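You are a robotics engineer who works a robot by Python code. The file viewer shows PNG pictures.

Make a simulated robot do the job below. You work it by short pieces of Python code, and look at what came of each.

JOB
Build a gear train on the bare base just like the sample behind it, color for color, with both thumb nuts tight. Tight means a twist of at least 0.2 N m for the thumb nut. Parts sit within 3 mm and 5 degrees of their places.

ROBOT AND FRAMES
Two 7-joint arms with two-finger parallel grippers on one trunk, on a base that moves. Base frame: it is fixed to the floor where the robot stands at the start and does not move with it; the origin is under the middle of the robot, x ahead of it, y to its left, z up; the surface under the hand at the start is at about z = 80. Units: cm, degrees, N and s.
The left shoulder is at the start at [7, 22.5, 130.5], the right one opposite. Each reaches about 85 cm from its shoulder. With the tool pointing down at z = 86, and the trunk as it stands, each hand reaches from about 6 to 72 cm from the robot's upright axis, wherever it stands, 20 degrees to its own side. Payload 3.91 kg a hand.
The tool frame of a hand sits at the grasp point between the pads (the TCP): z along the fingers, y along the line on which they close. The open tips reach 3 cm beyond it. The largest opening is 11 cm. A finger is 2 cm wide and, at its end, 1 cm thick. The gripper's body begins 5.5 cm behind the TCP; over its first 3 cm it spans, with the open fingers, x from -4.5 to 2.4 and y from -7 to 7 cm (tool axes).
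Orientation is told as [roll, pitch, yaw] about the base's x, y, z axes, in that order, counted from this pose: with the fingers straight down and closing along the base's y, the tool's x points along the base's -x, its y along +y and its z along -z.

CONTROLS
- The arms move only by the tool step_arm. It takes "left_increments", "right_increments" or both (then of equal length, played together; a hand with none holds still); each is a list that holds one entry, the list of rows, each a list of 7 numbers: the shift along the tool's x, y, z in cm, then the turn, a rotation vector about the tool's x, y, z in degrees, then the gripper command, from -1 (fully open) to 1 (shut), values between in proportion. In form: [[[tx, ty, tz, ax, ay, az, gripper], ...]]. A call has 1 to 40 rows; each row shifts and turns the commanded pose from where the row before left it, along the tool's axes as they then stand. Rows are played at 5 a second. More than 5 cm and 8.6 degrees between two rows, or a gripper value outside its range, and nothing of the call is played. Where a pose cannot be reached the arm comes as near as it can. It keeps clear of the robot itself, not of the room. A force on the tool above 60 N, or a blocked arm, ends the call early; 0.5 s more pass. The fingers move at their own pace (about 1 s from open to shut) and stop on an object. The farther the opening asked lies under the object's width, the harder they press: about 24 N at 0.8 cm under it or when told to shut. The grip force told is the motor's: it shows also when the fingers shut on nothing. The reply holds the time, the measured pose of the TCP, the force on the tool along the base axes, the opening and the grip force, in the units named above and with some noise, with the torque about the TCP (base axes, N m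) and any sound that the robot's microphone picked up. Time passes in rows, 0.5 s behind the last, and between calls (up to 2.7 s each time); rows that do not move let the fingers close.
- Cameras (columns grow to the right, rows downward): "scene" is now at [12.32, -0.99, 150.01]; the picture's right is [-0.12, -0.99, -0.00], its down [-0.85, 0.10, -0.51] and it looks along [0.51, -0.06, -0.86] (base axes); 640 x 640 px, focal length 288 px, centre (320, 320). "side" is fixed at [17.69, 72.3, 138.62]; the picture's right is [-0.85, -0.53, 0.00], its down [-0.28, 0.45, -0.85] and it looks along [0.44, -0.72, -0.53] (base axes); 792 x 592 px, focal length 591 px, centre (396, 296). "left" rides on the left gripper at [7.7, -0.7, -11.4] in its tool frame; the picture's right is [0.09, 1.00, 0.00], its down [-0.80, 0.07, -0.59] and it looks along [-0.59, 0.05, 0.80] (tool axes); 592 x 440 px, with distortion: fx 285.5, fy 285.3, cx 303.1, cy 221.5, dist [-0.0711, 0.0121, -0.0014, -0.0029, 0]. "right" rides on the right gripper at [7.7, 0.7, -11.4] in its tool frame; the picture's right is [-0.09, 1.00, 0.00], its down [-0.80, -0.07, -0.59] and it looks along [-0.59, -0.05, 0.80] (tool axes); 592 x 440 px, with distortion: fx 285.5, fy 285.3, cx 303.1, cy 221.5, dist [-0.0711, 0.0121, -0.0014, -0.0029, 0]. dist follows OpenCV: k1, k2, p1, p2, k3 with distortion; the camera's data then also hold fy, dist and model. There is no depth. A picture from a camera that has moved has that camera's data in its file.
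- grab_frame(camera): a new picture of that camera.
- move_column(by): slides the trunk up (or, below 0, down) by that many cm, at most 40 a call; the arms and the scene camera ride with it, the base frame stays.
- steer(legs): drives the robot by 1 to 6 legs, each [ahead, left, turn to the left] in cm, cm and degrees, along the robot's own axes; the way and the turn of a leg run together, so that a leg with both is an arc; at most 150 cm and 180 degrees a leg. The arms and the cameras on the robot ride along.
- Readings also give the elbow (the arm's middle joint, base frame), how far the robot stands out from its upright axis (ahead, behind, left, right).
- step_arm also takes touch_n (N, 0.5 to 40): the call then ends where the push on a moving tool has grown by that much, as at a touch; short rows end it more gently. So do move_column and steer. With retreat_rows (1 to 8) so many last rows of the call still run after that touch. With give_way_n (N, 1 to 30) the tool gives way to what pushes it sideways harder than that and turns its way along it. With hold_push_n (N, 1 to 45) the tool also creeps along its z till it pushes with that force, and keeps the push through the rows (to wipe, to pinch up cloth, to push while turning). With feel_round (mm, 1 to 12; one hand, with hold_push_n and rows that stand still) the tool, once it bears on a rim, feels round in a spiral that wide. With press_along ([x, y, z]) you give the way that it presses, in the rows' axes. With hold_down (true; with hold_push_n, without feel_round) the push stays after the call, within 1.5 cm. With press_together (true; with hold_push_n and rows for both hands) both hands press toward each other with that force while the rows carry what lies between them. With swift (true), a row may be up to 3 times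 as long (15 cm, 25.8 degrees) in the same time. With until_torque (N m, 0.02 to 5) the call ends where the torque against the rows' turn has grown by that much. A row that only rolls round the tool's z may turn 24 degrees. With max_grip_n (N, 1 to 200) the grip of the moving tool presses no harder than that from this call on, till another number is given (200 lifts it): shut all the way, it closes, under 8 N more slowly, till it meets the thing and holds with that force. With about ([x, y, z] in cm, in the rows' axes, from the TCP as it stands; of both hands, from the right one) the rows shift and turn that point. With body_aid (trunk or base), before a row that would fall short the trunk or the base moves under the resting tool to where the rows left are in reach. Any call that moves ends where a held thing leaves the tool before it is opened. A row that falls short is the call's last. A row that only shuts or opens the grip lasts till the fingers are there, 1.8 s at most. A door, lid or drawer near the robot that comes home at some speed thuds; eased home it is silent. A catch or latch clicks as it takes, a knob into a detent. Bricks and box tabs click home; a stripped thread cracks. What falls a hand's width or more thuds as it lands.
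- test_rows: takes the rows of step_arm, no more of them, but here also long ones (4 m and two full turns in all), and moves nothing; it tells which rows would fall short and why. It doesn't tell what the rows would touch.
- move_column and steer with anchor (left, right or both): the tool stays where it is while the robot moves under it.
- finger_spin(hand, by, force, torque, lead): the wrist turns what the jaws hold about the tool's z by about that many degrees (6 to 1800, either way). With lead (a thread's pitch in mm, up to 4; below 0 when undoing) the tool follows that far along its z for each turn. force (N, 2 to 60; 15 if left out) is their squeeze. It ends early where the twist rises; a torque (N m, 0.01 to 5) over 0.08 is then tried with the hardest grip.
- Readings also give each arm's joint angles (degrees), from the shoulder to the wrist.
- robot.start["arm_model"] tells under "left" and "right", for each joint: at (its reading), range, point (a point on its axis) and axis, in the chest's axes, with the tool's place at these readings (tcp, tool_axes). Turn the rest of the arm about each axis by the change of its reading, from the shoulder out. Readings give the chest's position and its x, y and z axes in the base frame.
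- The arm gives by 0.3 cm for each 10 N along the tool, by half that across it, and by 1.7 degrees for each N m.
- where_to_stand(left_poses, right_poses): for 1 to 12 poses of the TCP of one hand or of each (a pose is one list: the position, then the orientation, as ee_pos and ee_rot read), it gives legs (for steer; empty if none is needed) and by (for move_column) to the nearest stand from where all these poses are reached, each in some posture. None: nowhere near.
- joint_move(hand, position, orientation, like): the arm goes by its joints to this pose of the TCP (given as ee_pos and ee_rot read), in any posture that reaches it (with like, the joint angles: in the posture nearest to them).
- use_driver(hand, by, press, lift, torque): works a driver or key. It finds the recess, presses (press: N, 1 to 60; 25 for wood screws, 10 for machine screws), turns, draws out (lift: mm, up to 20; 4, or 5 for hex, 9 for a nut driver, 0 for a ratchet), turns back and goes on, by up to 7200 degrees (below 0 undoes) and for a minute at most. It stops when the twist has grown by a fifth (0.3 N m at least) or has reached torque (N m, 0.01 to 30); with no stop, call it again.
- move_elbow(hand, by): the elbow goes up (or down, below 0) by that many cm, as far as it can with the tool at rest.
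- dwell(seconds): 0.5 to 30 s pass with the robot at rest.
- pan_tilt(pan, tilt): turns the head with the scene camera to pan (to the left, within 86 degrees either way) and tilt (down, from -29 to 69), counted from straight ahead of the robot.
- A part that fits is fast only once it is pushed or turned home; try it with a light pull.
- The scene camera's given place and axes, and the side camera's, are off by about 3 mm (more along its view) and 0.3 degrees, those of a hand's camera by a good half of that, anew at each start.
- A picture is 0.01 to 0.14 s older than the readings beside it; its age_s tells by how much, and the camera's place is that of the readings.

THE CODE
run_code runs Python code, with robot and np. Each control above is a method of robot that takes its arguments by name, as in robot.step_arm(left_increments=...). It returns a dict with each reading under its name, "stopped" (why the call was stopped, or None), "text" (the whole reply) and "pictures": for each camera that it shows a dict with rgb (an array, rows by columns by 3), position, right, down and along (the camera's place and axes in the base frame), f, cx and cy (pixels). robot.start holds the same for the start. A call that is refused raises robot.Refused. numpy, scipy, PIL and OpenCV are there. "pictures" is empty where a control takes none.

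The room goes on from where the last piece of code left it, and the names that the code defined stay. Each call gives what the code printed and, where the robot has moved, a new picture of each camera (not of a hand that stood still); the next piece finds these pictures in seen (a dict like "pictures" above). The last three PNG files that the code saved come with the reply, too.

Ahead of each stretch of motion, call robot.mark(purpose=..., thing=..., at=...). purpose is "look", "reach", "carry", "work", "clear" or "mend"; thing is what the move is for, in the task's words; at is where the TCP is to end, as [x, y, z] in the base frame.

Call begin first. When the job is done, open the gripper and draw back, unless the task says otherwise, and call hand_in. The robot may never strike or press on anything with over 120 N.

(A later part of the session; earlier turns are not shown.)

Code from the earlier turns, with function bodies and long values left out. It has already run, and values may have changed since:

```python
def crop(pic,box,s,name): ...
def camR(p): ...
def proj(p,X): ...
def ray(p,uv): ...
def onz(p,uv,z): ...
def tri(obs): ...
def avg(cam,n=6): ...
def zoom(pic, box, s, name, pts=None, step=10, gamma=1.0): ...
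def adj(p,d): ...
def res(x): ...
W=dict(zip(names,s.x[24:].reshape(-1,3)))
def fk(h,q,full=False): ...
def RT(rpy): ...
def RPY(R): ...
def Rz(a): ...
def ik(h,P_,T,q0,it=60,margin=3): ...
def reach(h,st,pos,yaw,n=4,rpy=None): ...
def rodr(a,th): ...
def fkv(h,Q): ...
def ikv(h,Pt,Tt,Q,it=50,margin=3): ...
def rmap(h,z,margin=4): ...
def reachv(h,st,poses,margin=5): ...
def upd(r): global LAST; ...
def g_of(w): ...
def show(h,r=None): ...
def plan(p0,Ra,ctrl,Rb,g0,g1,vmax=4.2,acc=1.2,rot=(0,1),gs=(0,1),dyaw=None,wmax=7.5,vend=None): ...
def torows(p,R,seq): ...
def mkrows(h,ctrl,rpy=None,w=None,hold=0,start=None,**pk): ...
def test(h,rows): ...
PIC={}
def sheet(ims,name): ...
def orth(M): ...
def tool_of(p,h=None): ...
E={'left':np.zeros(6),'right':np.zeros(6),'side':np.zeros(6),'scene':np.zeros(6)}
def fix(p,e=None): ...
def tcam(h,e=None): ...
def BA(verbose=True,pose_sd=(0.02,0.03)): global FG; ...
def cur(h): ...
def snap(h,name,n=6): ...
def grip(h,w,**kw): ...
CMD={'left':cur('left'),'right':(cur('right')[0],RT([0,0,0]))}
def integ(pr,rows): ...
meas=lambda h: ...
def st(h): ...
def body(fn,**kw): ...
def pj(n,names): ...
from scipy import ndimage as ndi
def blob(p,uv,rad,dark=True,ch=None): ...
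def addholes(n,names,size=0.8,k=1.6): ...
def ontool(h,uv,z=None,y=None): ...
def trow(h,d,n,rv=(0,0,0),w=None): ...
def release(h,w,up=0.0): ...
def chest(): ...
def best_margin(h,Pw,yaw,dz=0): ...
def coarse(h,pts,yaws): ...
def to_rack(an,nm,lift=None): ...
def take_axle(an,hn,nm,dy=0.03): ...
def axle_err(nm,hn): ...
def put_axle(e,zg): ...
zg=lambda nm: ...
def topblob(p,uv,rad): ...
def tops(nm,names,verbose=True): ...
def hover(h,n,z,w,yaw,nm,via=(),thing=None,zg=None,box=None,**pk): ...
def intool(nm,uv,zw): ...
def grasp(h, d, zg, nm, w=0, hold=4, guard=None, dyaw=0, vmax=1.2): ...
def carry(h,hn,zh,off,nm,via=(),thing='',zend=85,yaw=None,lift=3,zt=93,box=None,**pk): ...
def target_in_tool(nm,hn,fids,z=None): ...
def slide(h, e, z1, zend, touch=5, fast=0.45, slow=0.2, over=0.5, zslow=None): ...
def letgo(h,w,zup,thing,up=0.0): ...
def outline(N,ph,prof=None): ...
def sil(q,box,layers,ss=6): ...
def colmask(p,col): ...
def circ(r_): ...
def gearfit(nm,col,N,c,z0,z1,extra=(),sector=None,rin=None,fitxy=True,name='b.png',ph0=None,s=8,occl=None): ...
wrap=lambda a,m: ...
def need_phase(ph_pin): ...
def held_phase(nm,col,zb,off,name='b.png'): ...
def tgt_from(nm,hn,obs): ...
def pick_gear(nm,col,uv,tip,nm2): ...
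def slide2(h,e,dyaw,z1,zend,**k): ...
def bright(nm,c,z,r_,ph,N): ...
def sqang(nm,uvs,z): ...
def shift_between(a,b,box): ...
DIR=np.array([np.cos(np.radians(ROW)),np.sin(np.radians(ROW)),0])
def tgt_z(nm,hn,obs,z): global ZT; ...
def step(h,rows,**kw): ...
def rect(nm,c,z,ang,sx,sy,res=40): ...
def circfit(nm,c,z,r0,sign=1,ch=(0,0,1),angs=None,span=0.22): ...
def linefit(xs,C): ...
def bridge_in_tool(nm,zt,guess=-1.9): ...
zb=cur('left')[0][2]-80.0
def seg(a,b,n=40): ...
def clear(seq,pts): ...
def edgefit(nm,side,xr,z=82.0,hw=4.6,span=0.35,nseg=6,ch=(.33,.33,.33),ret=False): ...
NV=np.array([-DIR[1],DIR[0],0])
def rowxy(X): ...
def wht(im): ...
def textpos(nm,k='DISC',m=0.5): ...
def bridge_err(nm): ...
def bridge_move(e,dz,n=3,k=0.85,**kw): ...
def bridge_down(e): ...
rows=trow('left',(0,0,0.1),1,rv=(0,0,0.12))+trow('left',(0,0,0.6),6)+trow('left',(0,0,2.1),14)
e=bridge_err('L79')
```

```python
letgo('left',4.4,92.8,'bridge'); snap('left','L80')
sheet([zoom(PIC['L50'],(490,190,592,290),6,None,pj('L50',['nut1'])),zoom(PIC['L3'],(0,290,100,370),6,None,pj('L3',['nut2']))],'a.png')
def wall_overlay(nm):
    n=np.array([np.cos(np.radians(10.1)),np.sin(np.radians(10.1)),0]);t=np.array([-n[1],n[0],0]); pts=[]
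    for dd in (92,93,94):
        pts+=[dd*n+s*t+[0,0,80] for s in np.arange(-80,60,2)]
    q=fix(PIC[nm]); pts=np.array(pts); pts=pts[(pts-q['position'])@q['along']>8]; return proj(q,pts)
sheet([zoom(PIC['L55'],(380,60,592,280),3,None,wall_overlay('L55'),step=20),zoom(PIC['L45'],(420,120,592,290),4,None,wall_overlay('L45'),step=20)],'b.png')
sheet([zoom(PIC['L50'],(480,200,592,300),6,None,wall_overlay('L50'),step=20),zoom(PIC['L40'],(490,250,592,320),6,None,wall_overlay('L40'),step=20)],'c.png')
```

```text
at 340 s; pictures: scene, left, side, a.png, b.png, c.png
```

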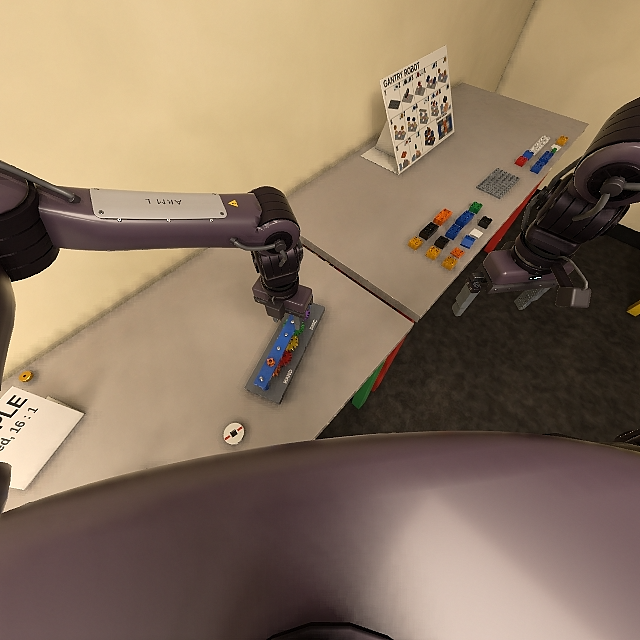

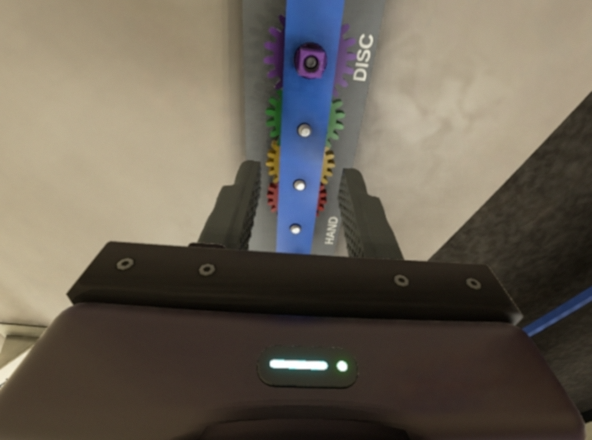

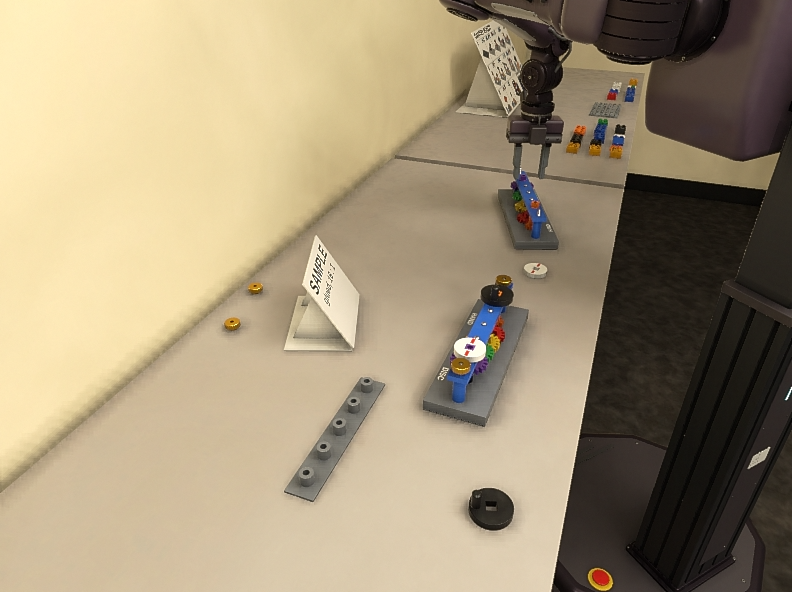

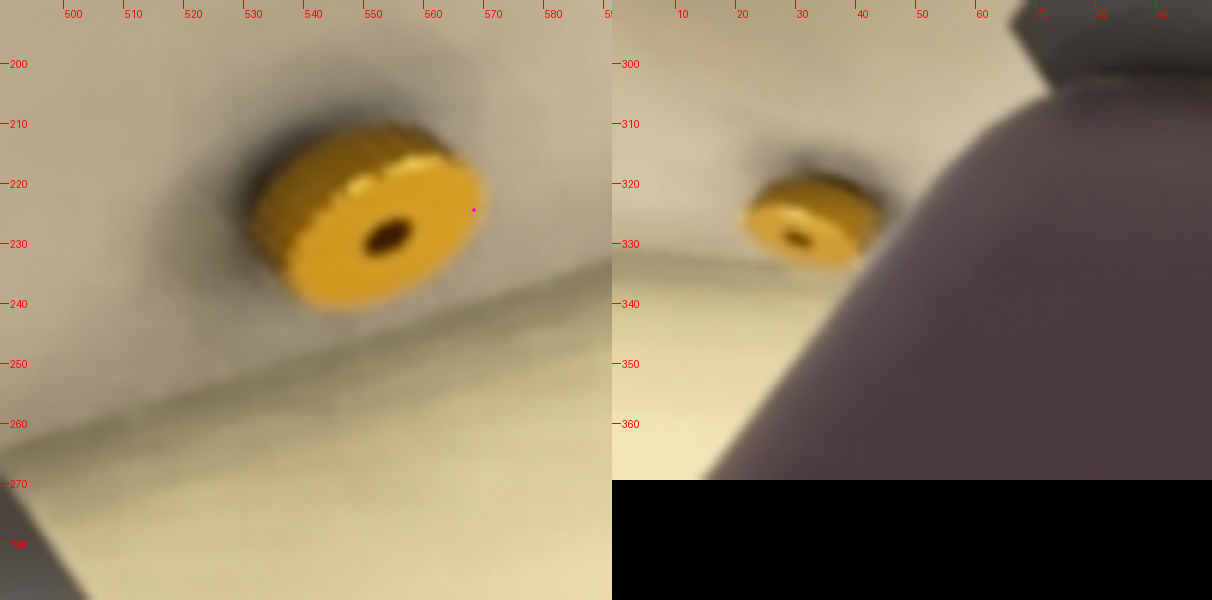

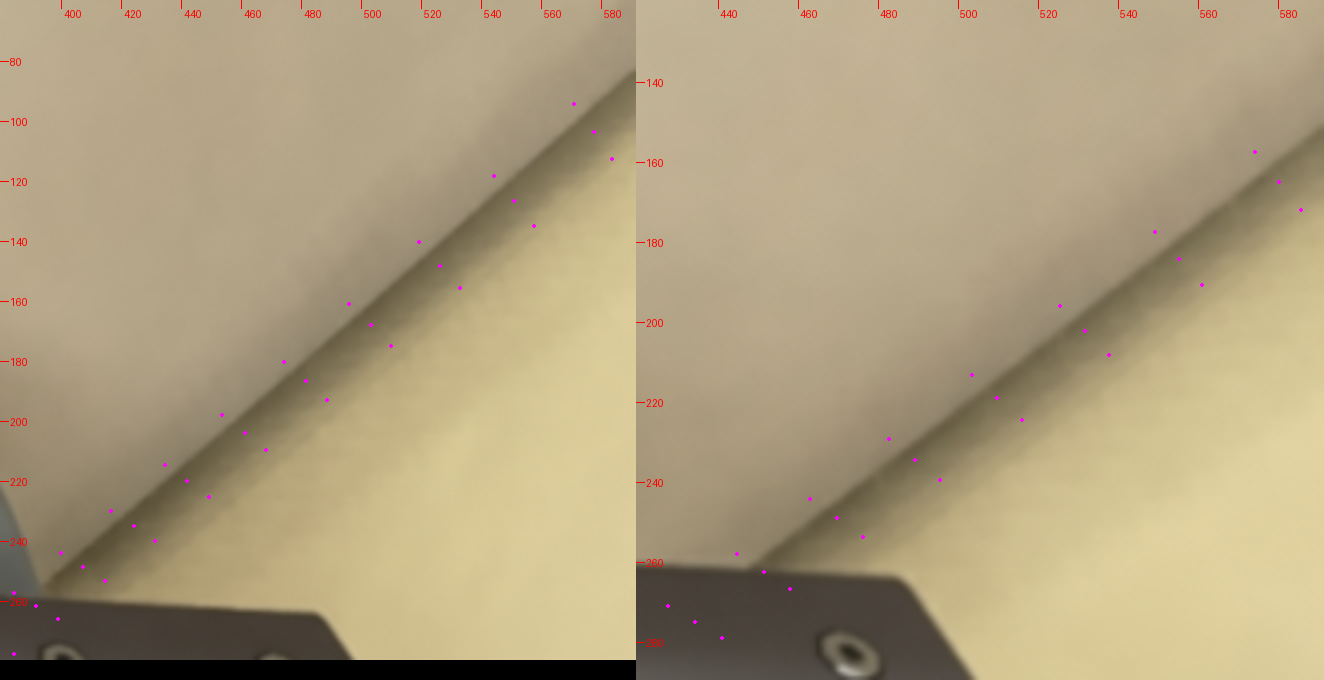

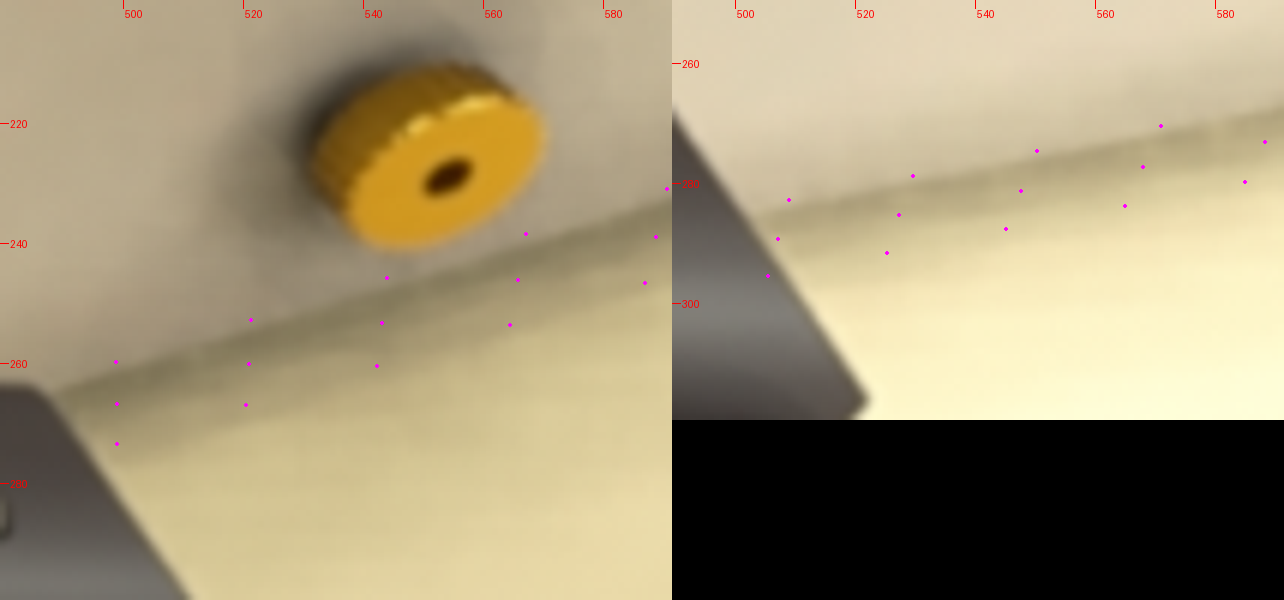

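```python
import inspect
from PIL import Image
Image.fromarray(robot.grab_frame(camera='scene')['pictures']['scene']['rgb']).resize((1280,1280)).save('a.png')
Image.fromarray(robot.grab_frame(camera='side')['pictures']['side']['rgb']).resize((1584,1184)).save('b.png')
```

```text
at 340 s; pictures: a.png, b.png
```

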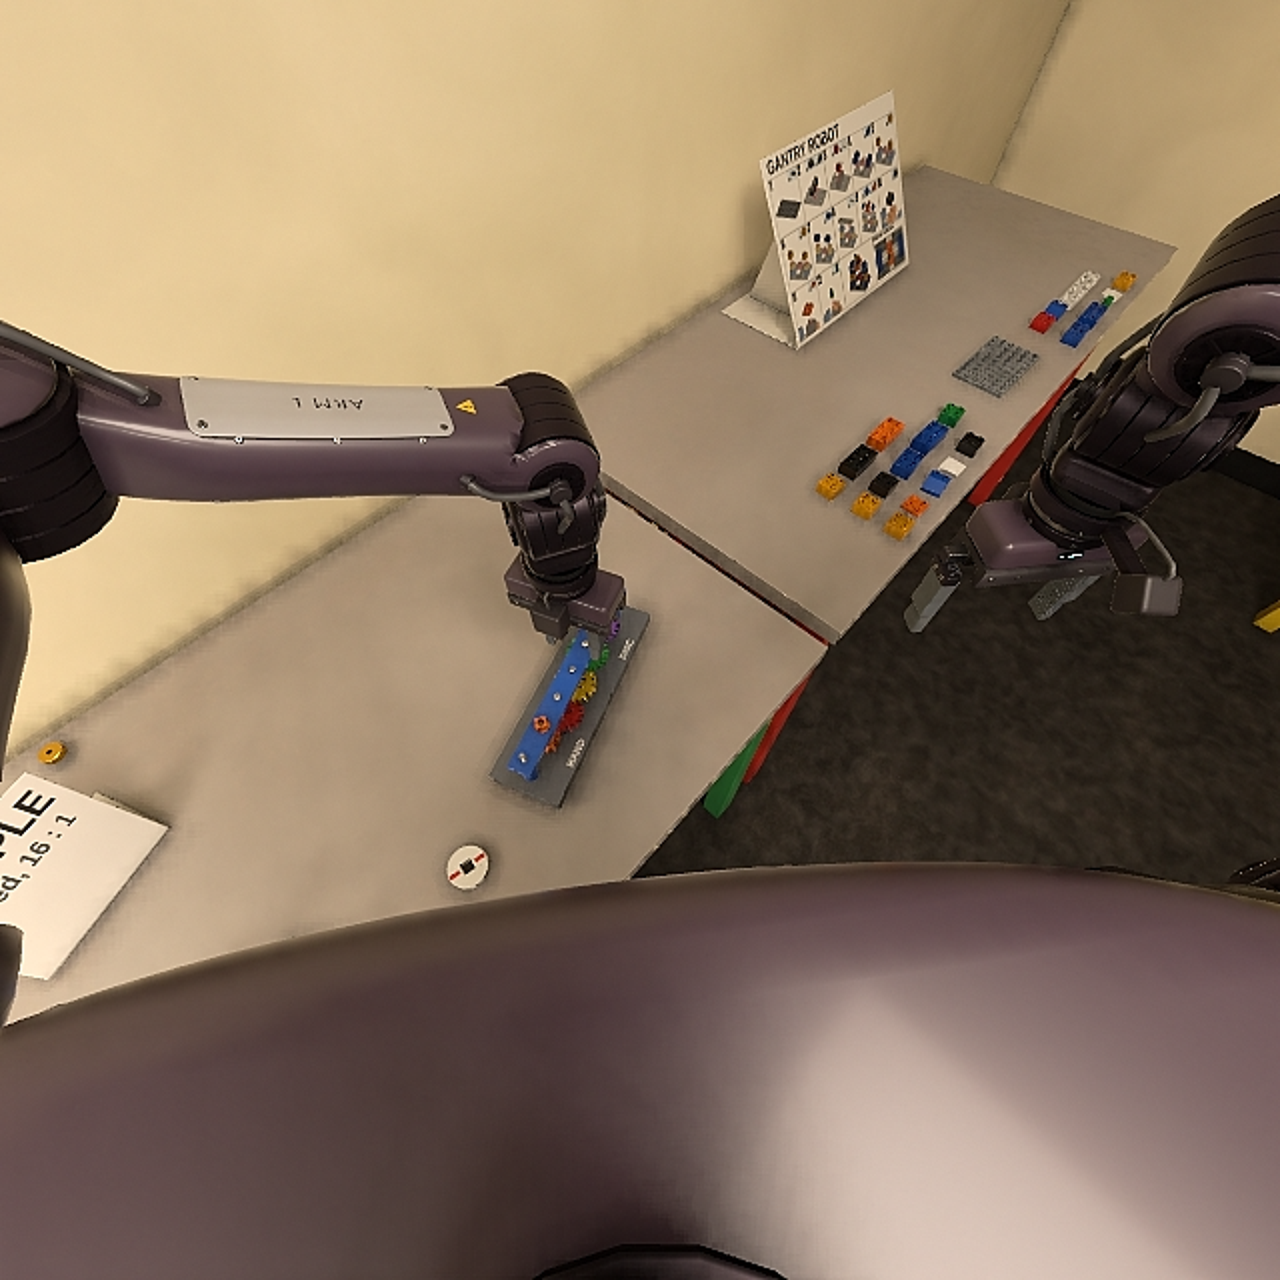

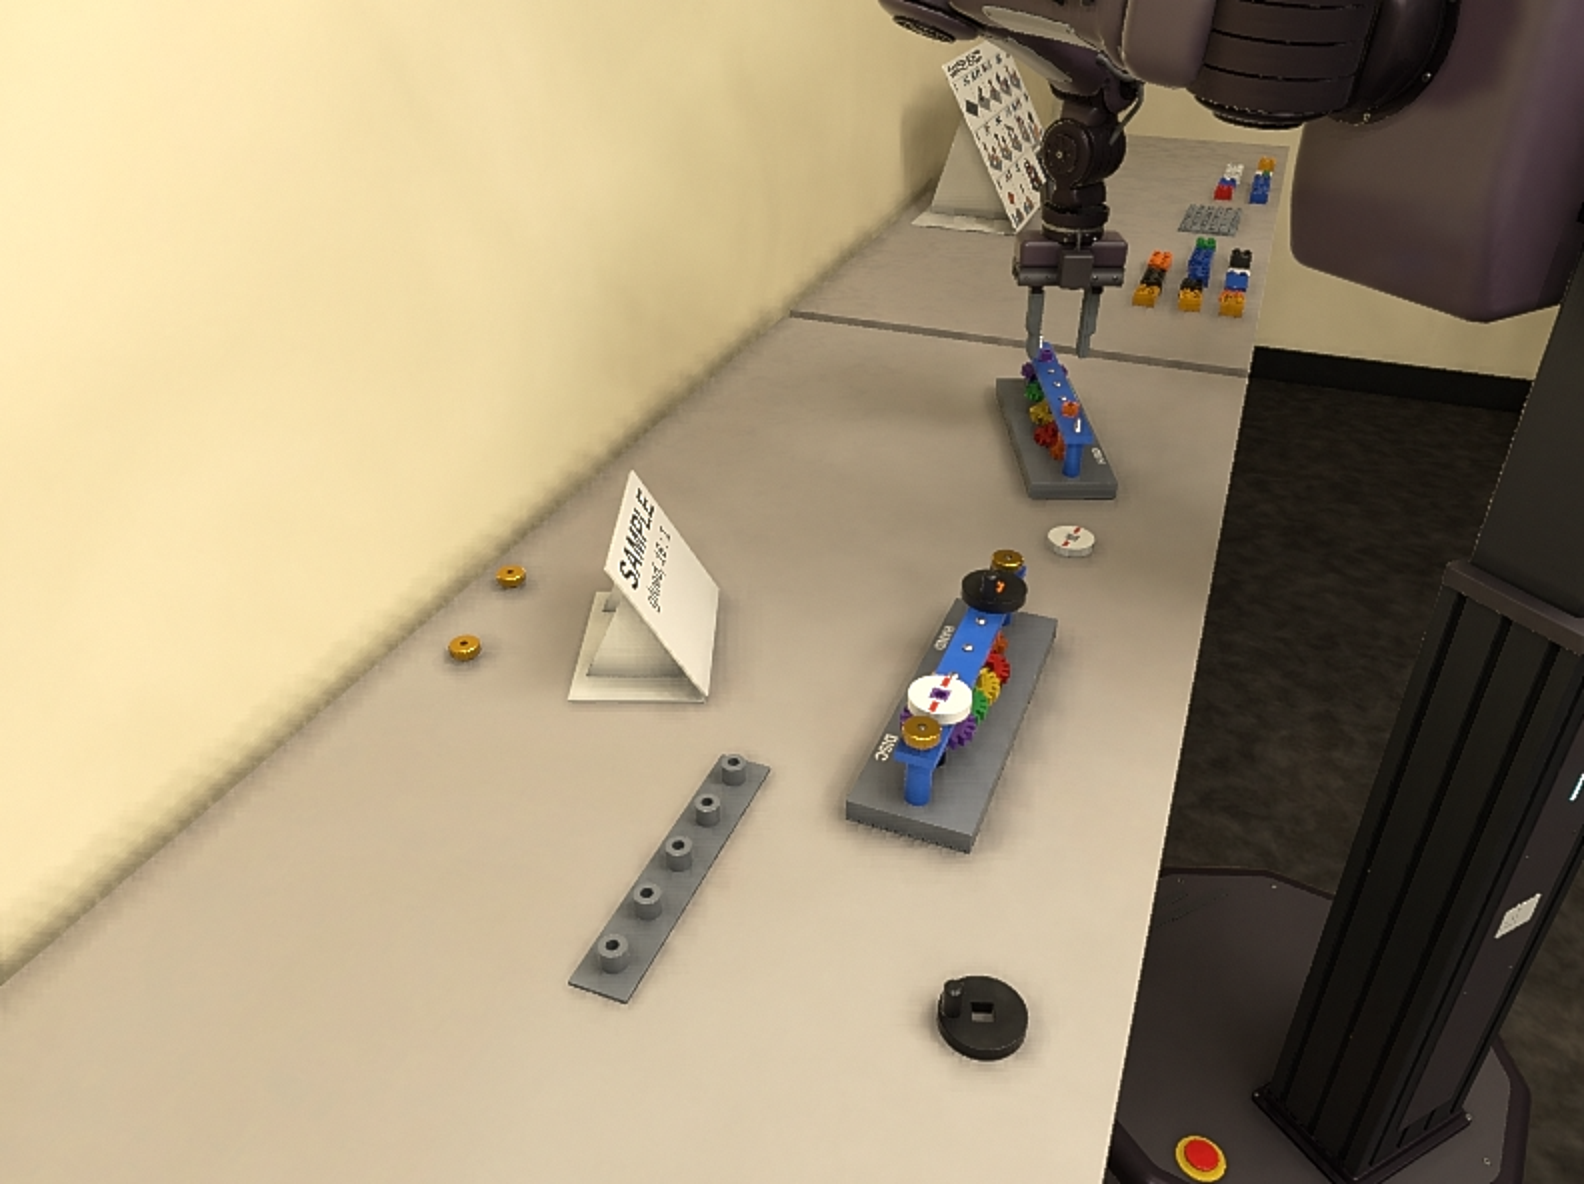

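```python
PIC['S4']=avg('scene',10); PIC['C4']=avg('side',10)
for k in ['S0','C0','S1','C1','S2','C2','S3','S4','C4']:
    print(k,PIC[k]['position'],PIC[k]['along'],PIC[k]['rgb'].shape)
```

```text
S0 [ 17.69  72.3  138.62] [ 0.44 -0.72 -0.53] (592, 792, 3)
C0 [ 12.32  -0.99 150.01] [ 0.51 -0.06 -0.86] (640, 640, 3)
S1 [ 17.69  72.3  138.62] [ 0.44 -0.72 -0.53] (592, 792, 3)
C1 [ 26.97 -34.97 142.85] [ 0.41 -0.31 -0.86] (640, 640, 3)
S2 [ 17.69  72.3  138.62] [ 0.44 -0.72 -0.53] (592, 792, 3)
C2 [ 27.03 -35.03 147.79] [ 0.41 -0.31 -0.86] (640, 640, 3)
S3 [ 17.69  72.3  138.62] [ 0.44 -0.72 -0.53] (592, 792, 3)
S4 [ 27.   -35.01 147.79] [ 0.41 -0.31 -0.86] (640, 640, 3)
C4 [ 17.69  72.3  138.62] [ 0.44 -0.72 -0.53] (592, 792, 3)
at 340 s; pictures: none, as the robot has not moved
```

```python
PIC['C4'],PIC['S4']=PIC['S4'],PIC['C4']   # S = side, C = scene
print({k:PIC[k].get('hand') for k in ['S0','C0','C1','C4','S4','L3']}, E)
for k in ['S4','C4']:
    PIC[k]['hand']=PIC['S0' if k[0]=='S' else 'C1'].get('hand')
a=zoom(PIC['S4'],(205,265,285,345),8,None,step=10)
b=zoom(PIC['C4'],(0,340,80,420),8,None,step=10)
c=zoom(PIC['L50'],(512,190,592,270),8,None,step=10)
d=zoom(PIC['L3'],(0,290,80,370),8,None,step=10)
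im=Image.new('RGB',(1280,1280)); [im.paste(x,(640*(i%2),640*(i//2))) for i,x in enumerate([a,b,c,d])]; im.save('a.png')
Image.fromarray(PIC['C0']['rgb']).resize((1280,1280)).save('b.png')
# which left pictures see the nuts?
for k,p in PIC.items():
    if k[0] in 'LR':
        try:
            q=fix(p); o=[]
            for n in ['nut1','nut2']:
                X=W[n]; 
                if (X-q['position'])@q['along']>5:
                    uv=np.ravel(proj(q,X))
                    if 0<uv[0]<592 and 0<uv[1]<440 and ((X-q['position'])@q['along'])/np.linalg.norm(X-q['position'])>0.55: o.append((n,uv.round(),round(np.linalg.norm(X-q['position']))))
            if o: print(k,o)
        except Exception as e: pass
```

```text
{'S0': 'side', 'C0': 'scene', 'C1': 'scene', 'C4': None, 'S4': None, 'L3': 'left'} {'left': array([ 0.22, -0.04, -0.03, -0.18, -0.02,  0.18]), 'right': array([ 0.13, -0.13, -0.23, -0.22,  0.03, -0.07]), 'side': array([-0.21, -0.01, -0.01, -0.51, -0.06,  0.05]), 'scene': array([-0.05, -0.18,  0.26, -0.28,  0.02,  0.22])}
L0 [('nut1', array([291., 285.]), 59), ('nut2', array([345., 273.]), 57)]
R0 [('nut1', array([506., 313.]), 81), ('nut2', array([557., 296.]), 84)]
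L1 [('nut1', array([ 38., 330.]), 55), ('nut2', array([109., 326.]), 47)]
L2 [('nut1', array([ 10., 357.]), 53), ('nut2', array([ 87., 354.]), 45)]
L3 [('nut1', array([ 32., 330.]), 55), ('nut2', array([104., 326.]), 47)]
L4 [('nut1', array([430., 278.]), 55), ('nut2', array([490., 241.]), 54)]
L10 [('nut1', array([ 67., 335.]), 52), ('nut2', array([140., 331.]), 45)]
L11g [('nut1', array([ 45., 361.]), 51), ('nut2', array([124., 358.]), 43)]
L13 [('nut1', array([ 95., 339.]), 50), ('nut2', array([171., 334.]), 43)]
L14g [('nut1', array([ 79., 368.]), 48), ('nut2', array([161., 365.]), 41)]
L16 [('nut1', array([127., 342.]), 47), ('nut2', array([206., 337.]), 42)]
L17g [('nut1', array([113., 369.]), 46), ('nut2', array([198., 366.]), 40)]
L19 [('nut1', array([163., 343.]), 46), ('nut2', array([242., 337.]), 41)]
L20g [('nut1', array([149., 371.]), 44), ('nut2', array([235., 366.]), 39)]
L40 [('nut1', array([122., 337.]), 37), ('nut2', array([204., 308.]), 29)]
L41 [('nut1', array([161., 376.]), 37), ('nut2', array([231., 341.]), 28)]
L50 [('nut1', array([569., 225.]), 29)]
L51 [('nut1', array([590., 250.]), 28)]
L67 [('nut1', array([498., 380.]), 55), ('nut2', array([546., 338.]), 48)]
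L68 [('nut1', array([507., 407.]), 54), ('nut2', array([560., 368.]), 46)]
at 340 s; pictures: a.png, b.png
```

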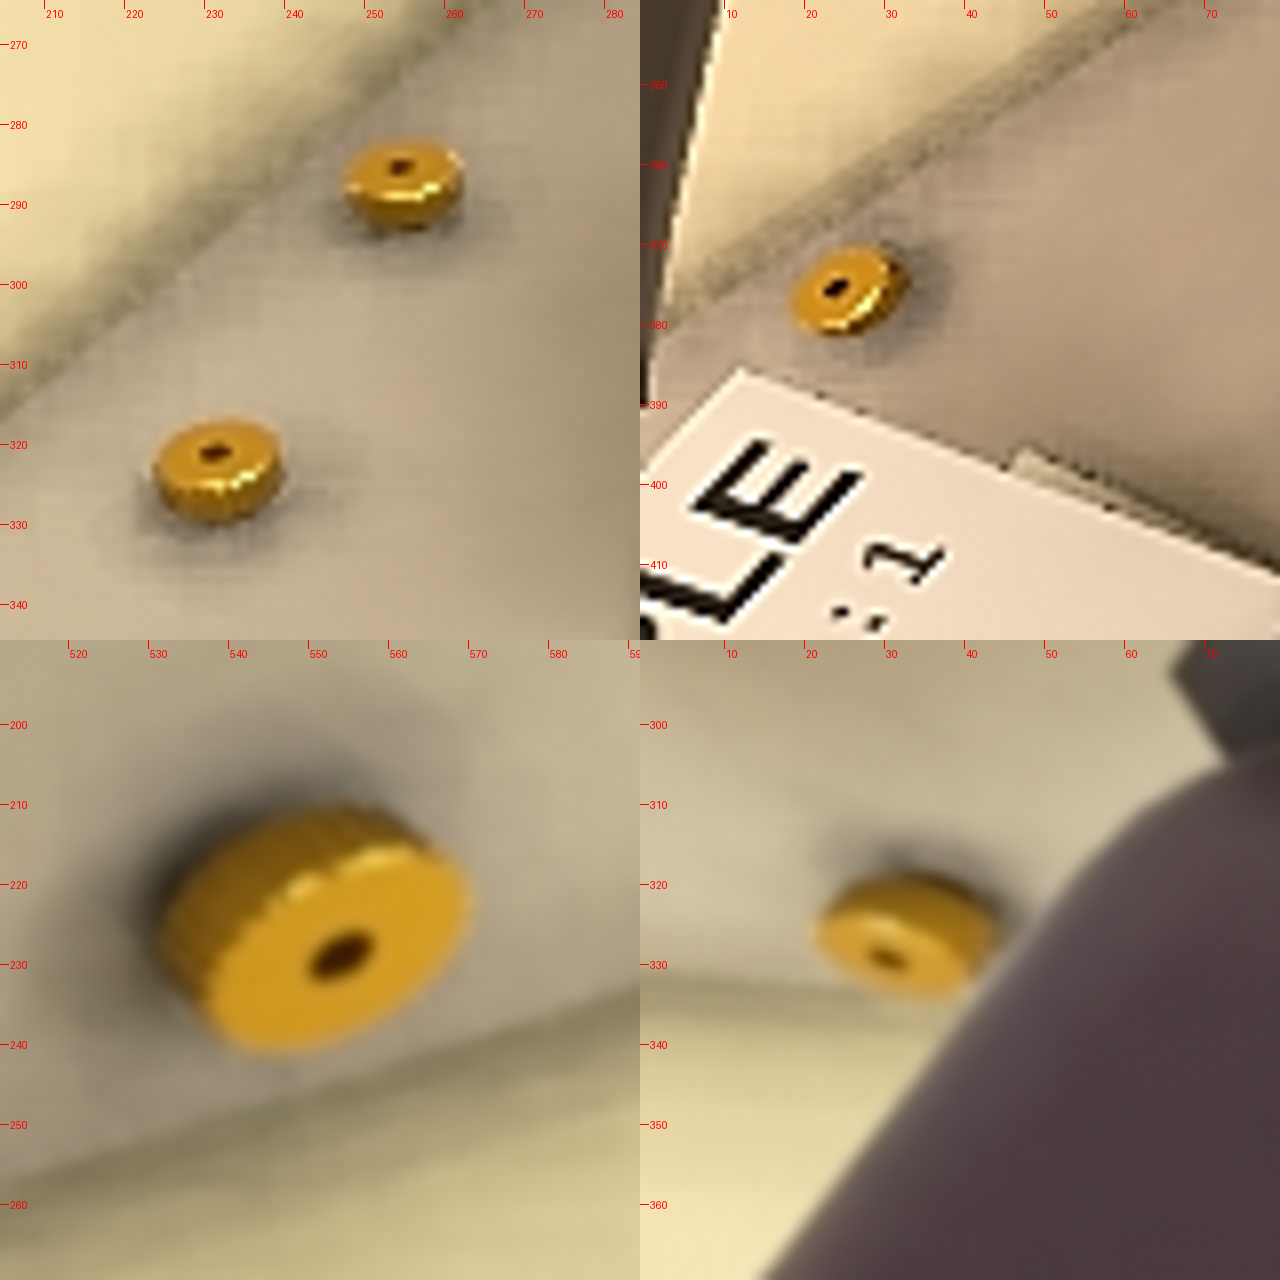

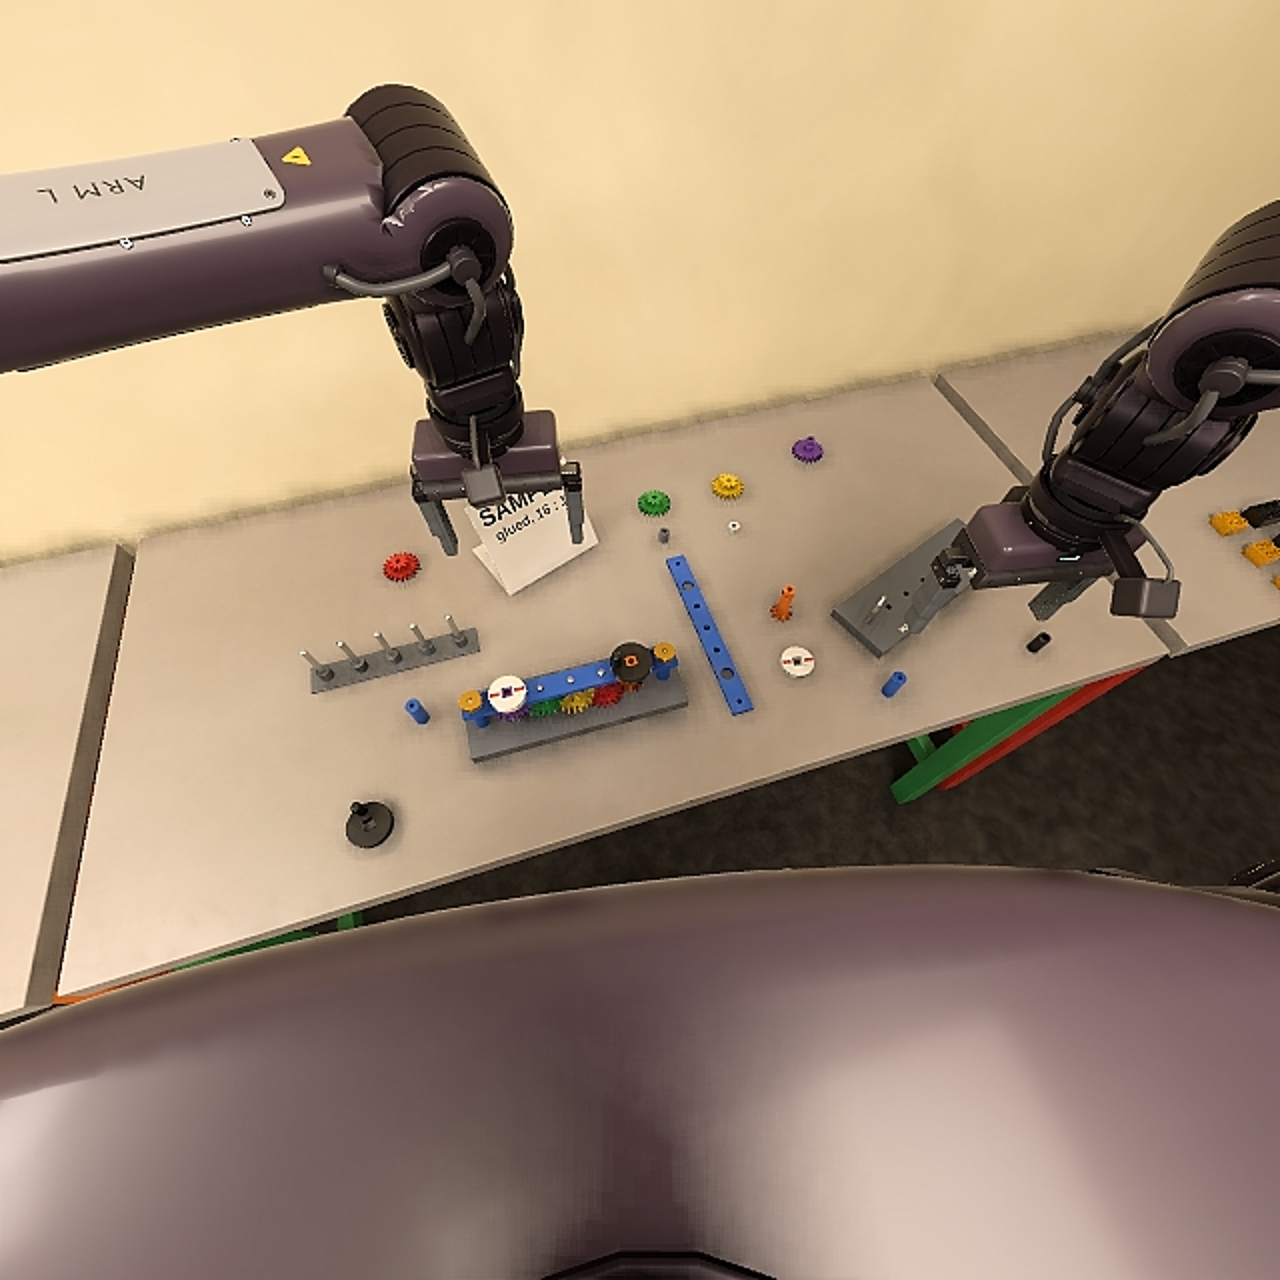

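```python
X,res=tri([(fix(PIC[n]),uv) for n,uv in [('S4',(254.7,285.3)),('C4',(24,375.4)),('L50',(554,229)),('L3',(30.5,329.3))]]); print(X,res)
TN=np.array([np.cos(np.radians(10.1)),np.sin(np.radians(10.1)),0]); TT=np.array([-TN[1],TN[0],0])
print('normal coord',X@TN)
X2=onz(fix(PIC['S4']),(231.5,321.1),X[2]); print(X2,X2@TN)
import cv2
def wallrect(nm,d,t0,t1,z0,z1,res=3):
    q=fix(PIC[nm]); a,b=np.meshgrid(np.arange(t0,t1,1/res),np.arange(z1,z0,-1/res))
    Xw=d*TN+a.ravel()[:,None]*TT+b.ravel()[:,None]*np.array([0,0,1.])
    uv=proj(q,Xw).astype(np.float32).reshape(*a.shape,2)
    g=PIC[nm]['rgb'].astype(np.float32).mean(2)
    return cv2.remap(g,uv[...,0],uv[...,1],cv2.INTER_LINEAR,borderValue=0)
def hp(A): 
    A=np.log(A+1); return ndi.gaussian_filter(A,2)-ndi.gaussian_filter(A,10)
ims=[]
for nm in ['S4','C4','C0']:
    A=wallrect(nm,93,-70,10,80,135); ims.append(np.clip(128+hp(A)*12000,0,255).astype(np.uint8))
Image.fromarray(np.vstack(ims)).resize((720,1485)).save('a.png')
Image.fromarray(np.vstack([PIC['L40']['rgb'],PIC['L50']['rgb']])).resize((888,1320)).save('b.png')
```

```text
[88.84  7.31 81.42] [array([ 0. , -0.3]), array([0.7, 0.8]), array([-0.1,  2. ]), array([0.3, 0.4])]
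normal coord 88.74571448762337
[84.12 17.95 81.42] 85.9641930057023
at 340 s; pictures: a.png, b.png
```

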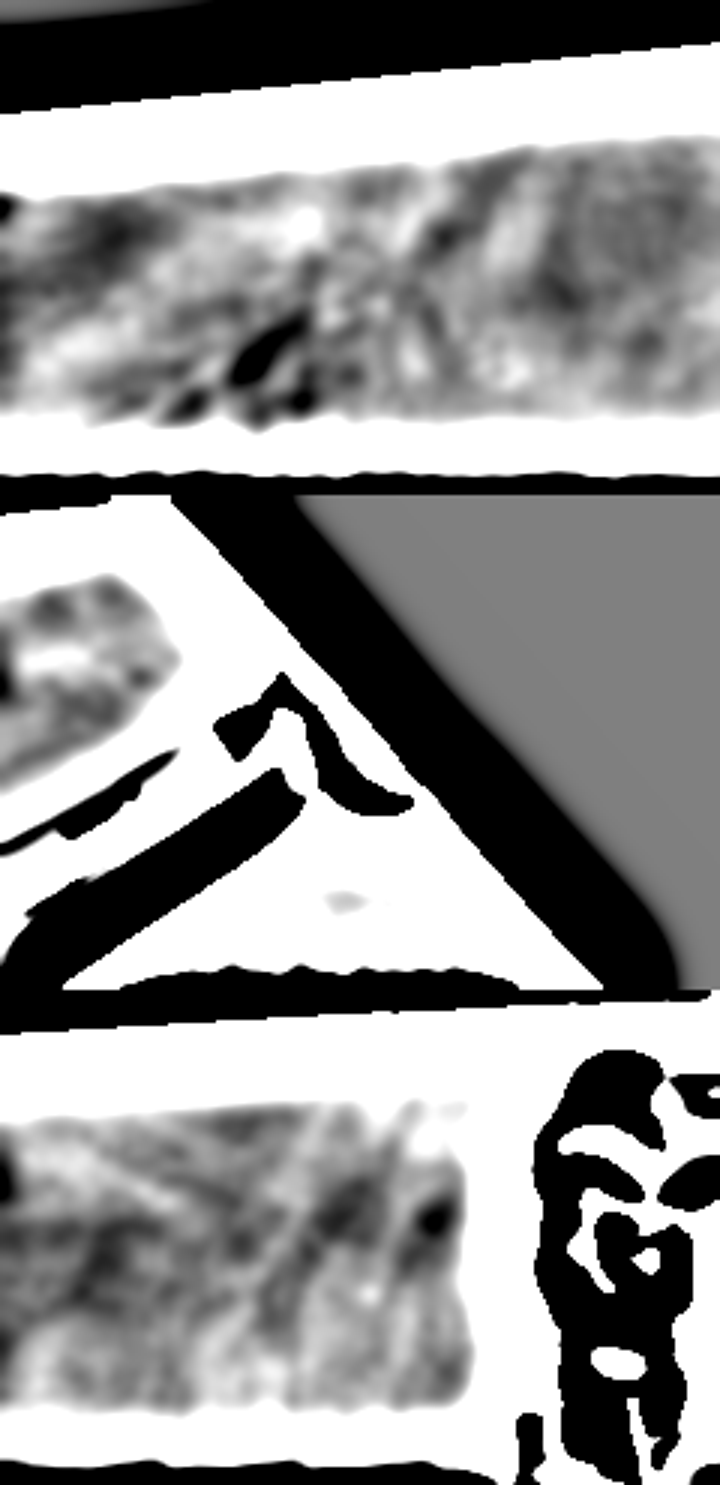

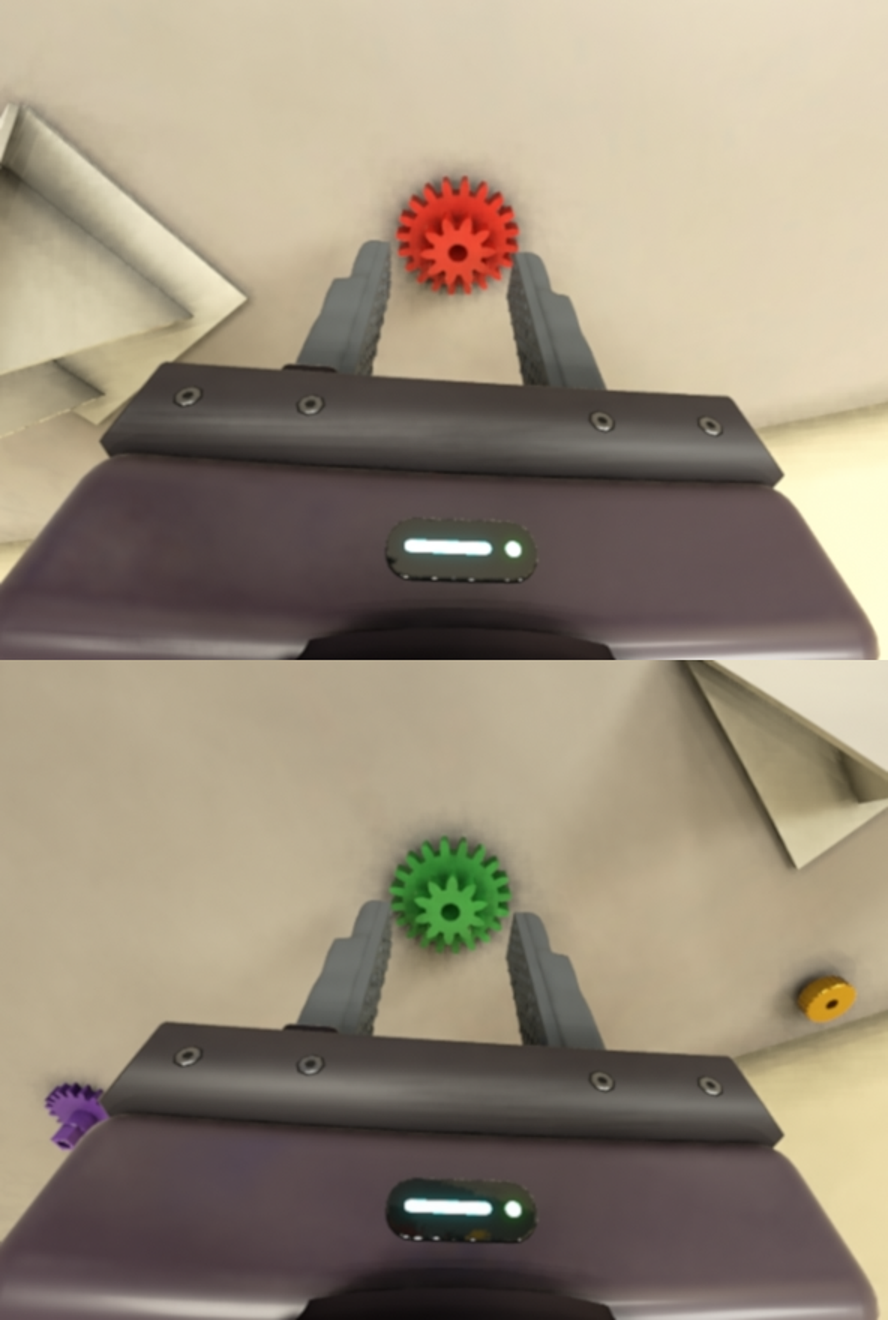

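```python
a=zoom(PIC['C4'],(440,0,600,160),4,None,step=20)
b=zoom(PIC['S4'],(610,110,770,270),4,None,step=20,gamma=0.5)
c=zoom(PIC['S4'],(440,0,600,160),4,None,step=20)
d=zoom(PIC['C4'],(560,190,640,270),8,None,step=10,gamma=0.5)
im=Image.new('RGB',(1280,1280)); [im.paste(x,(640*(i%2),640*(i//2))) for i,x in enumerate([a,b,c,d])]; im.save('a.png')
a=zoom(PIC['C0'],(30,240,110,320),8,None,step=10)
b=zoom(PIC['C0'],(430,150,510,230),8,None,step=10)
c=zoom(PIC['S4'],(360,120,440,200),8,None,step=10)
d=zoom(PIC['S0'],(440,0,600,160),4,None,step=20)
im=Image.new('RGB',(1280,1280)); [im.paste(x,(640*(i%2),640*(i//2))) for i,x in enumerate([a,b,c,d])]; im.save('b.png')
```

```text
at 340 s; pictures: a.png, b.png
```

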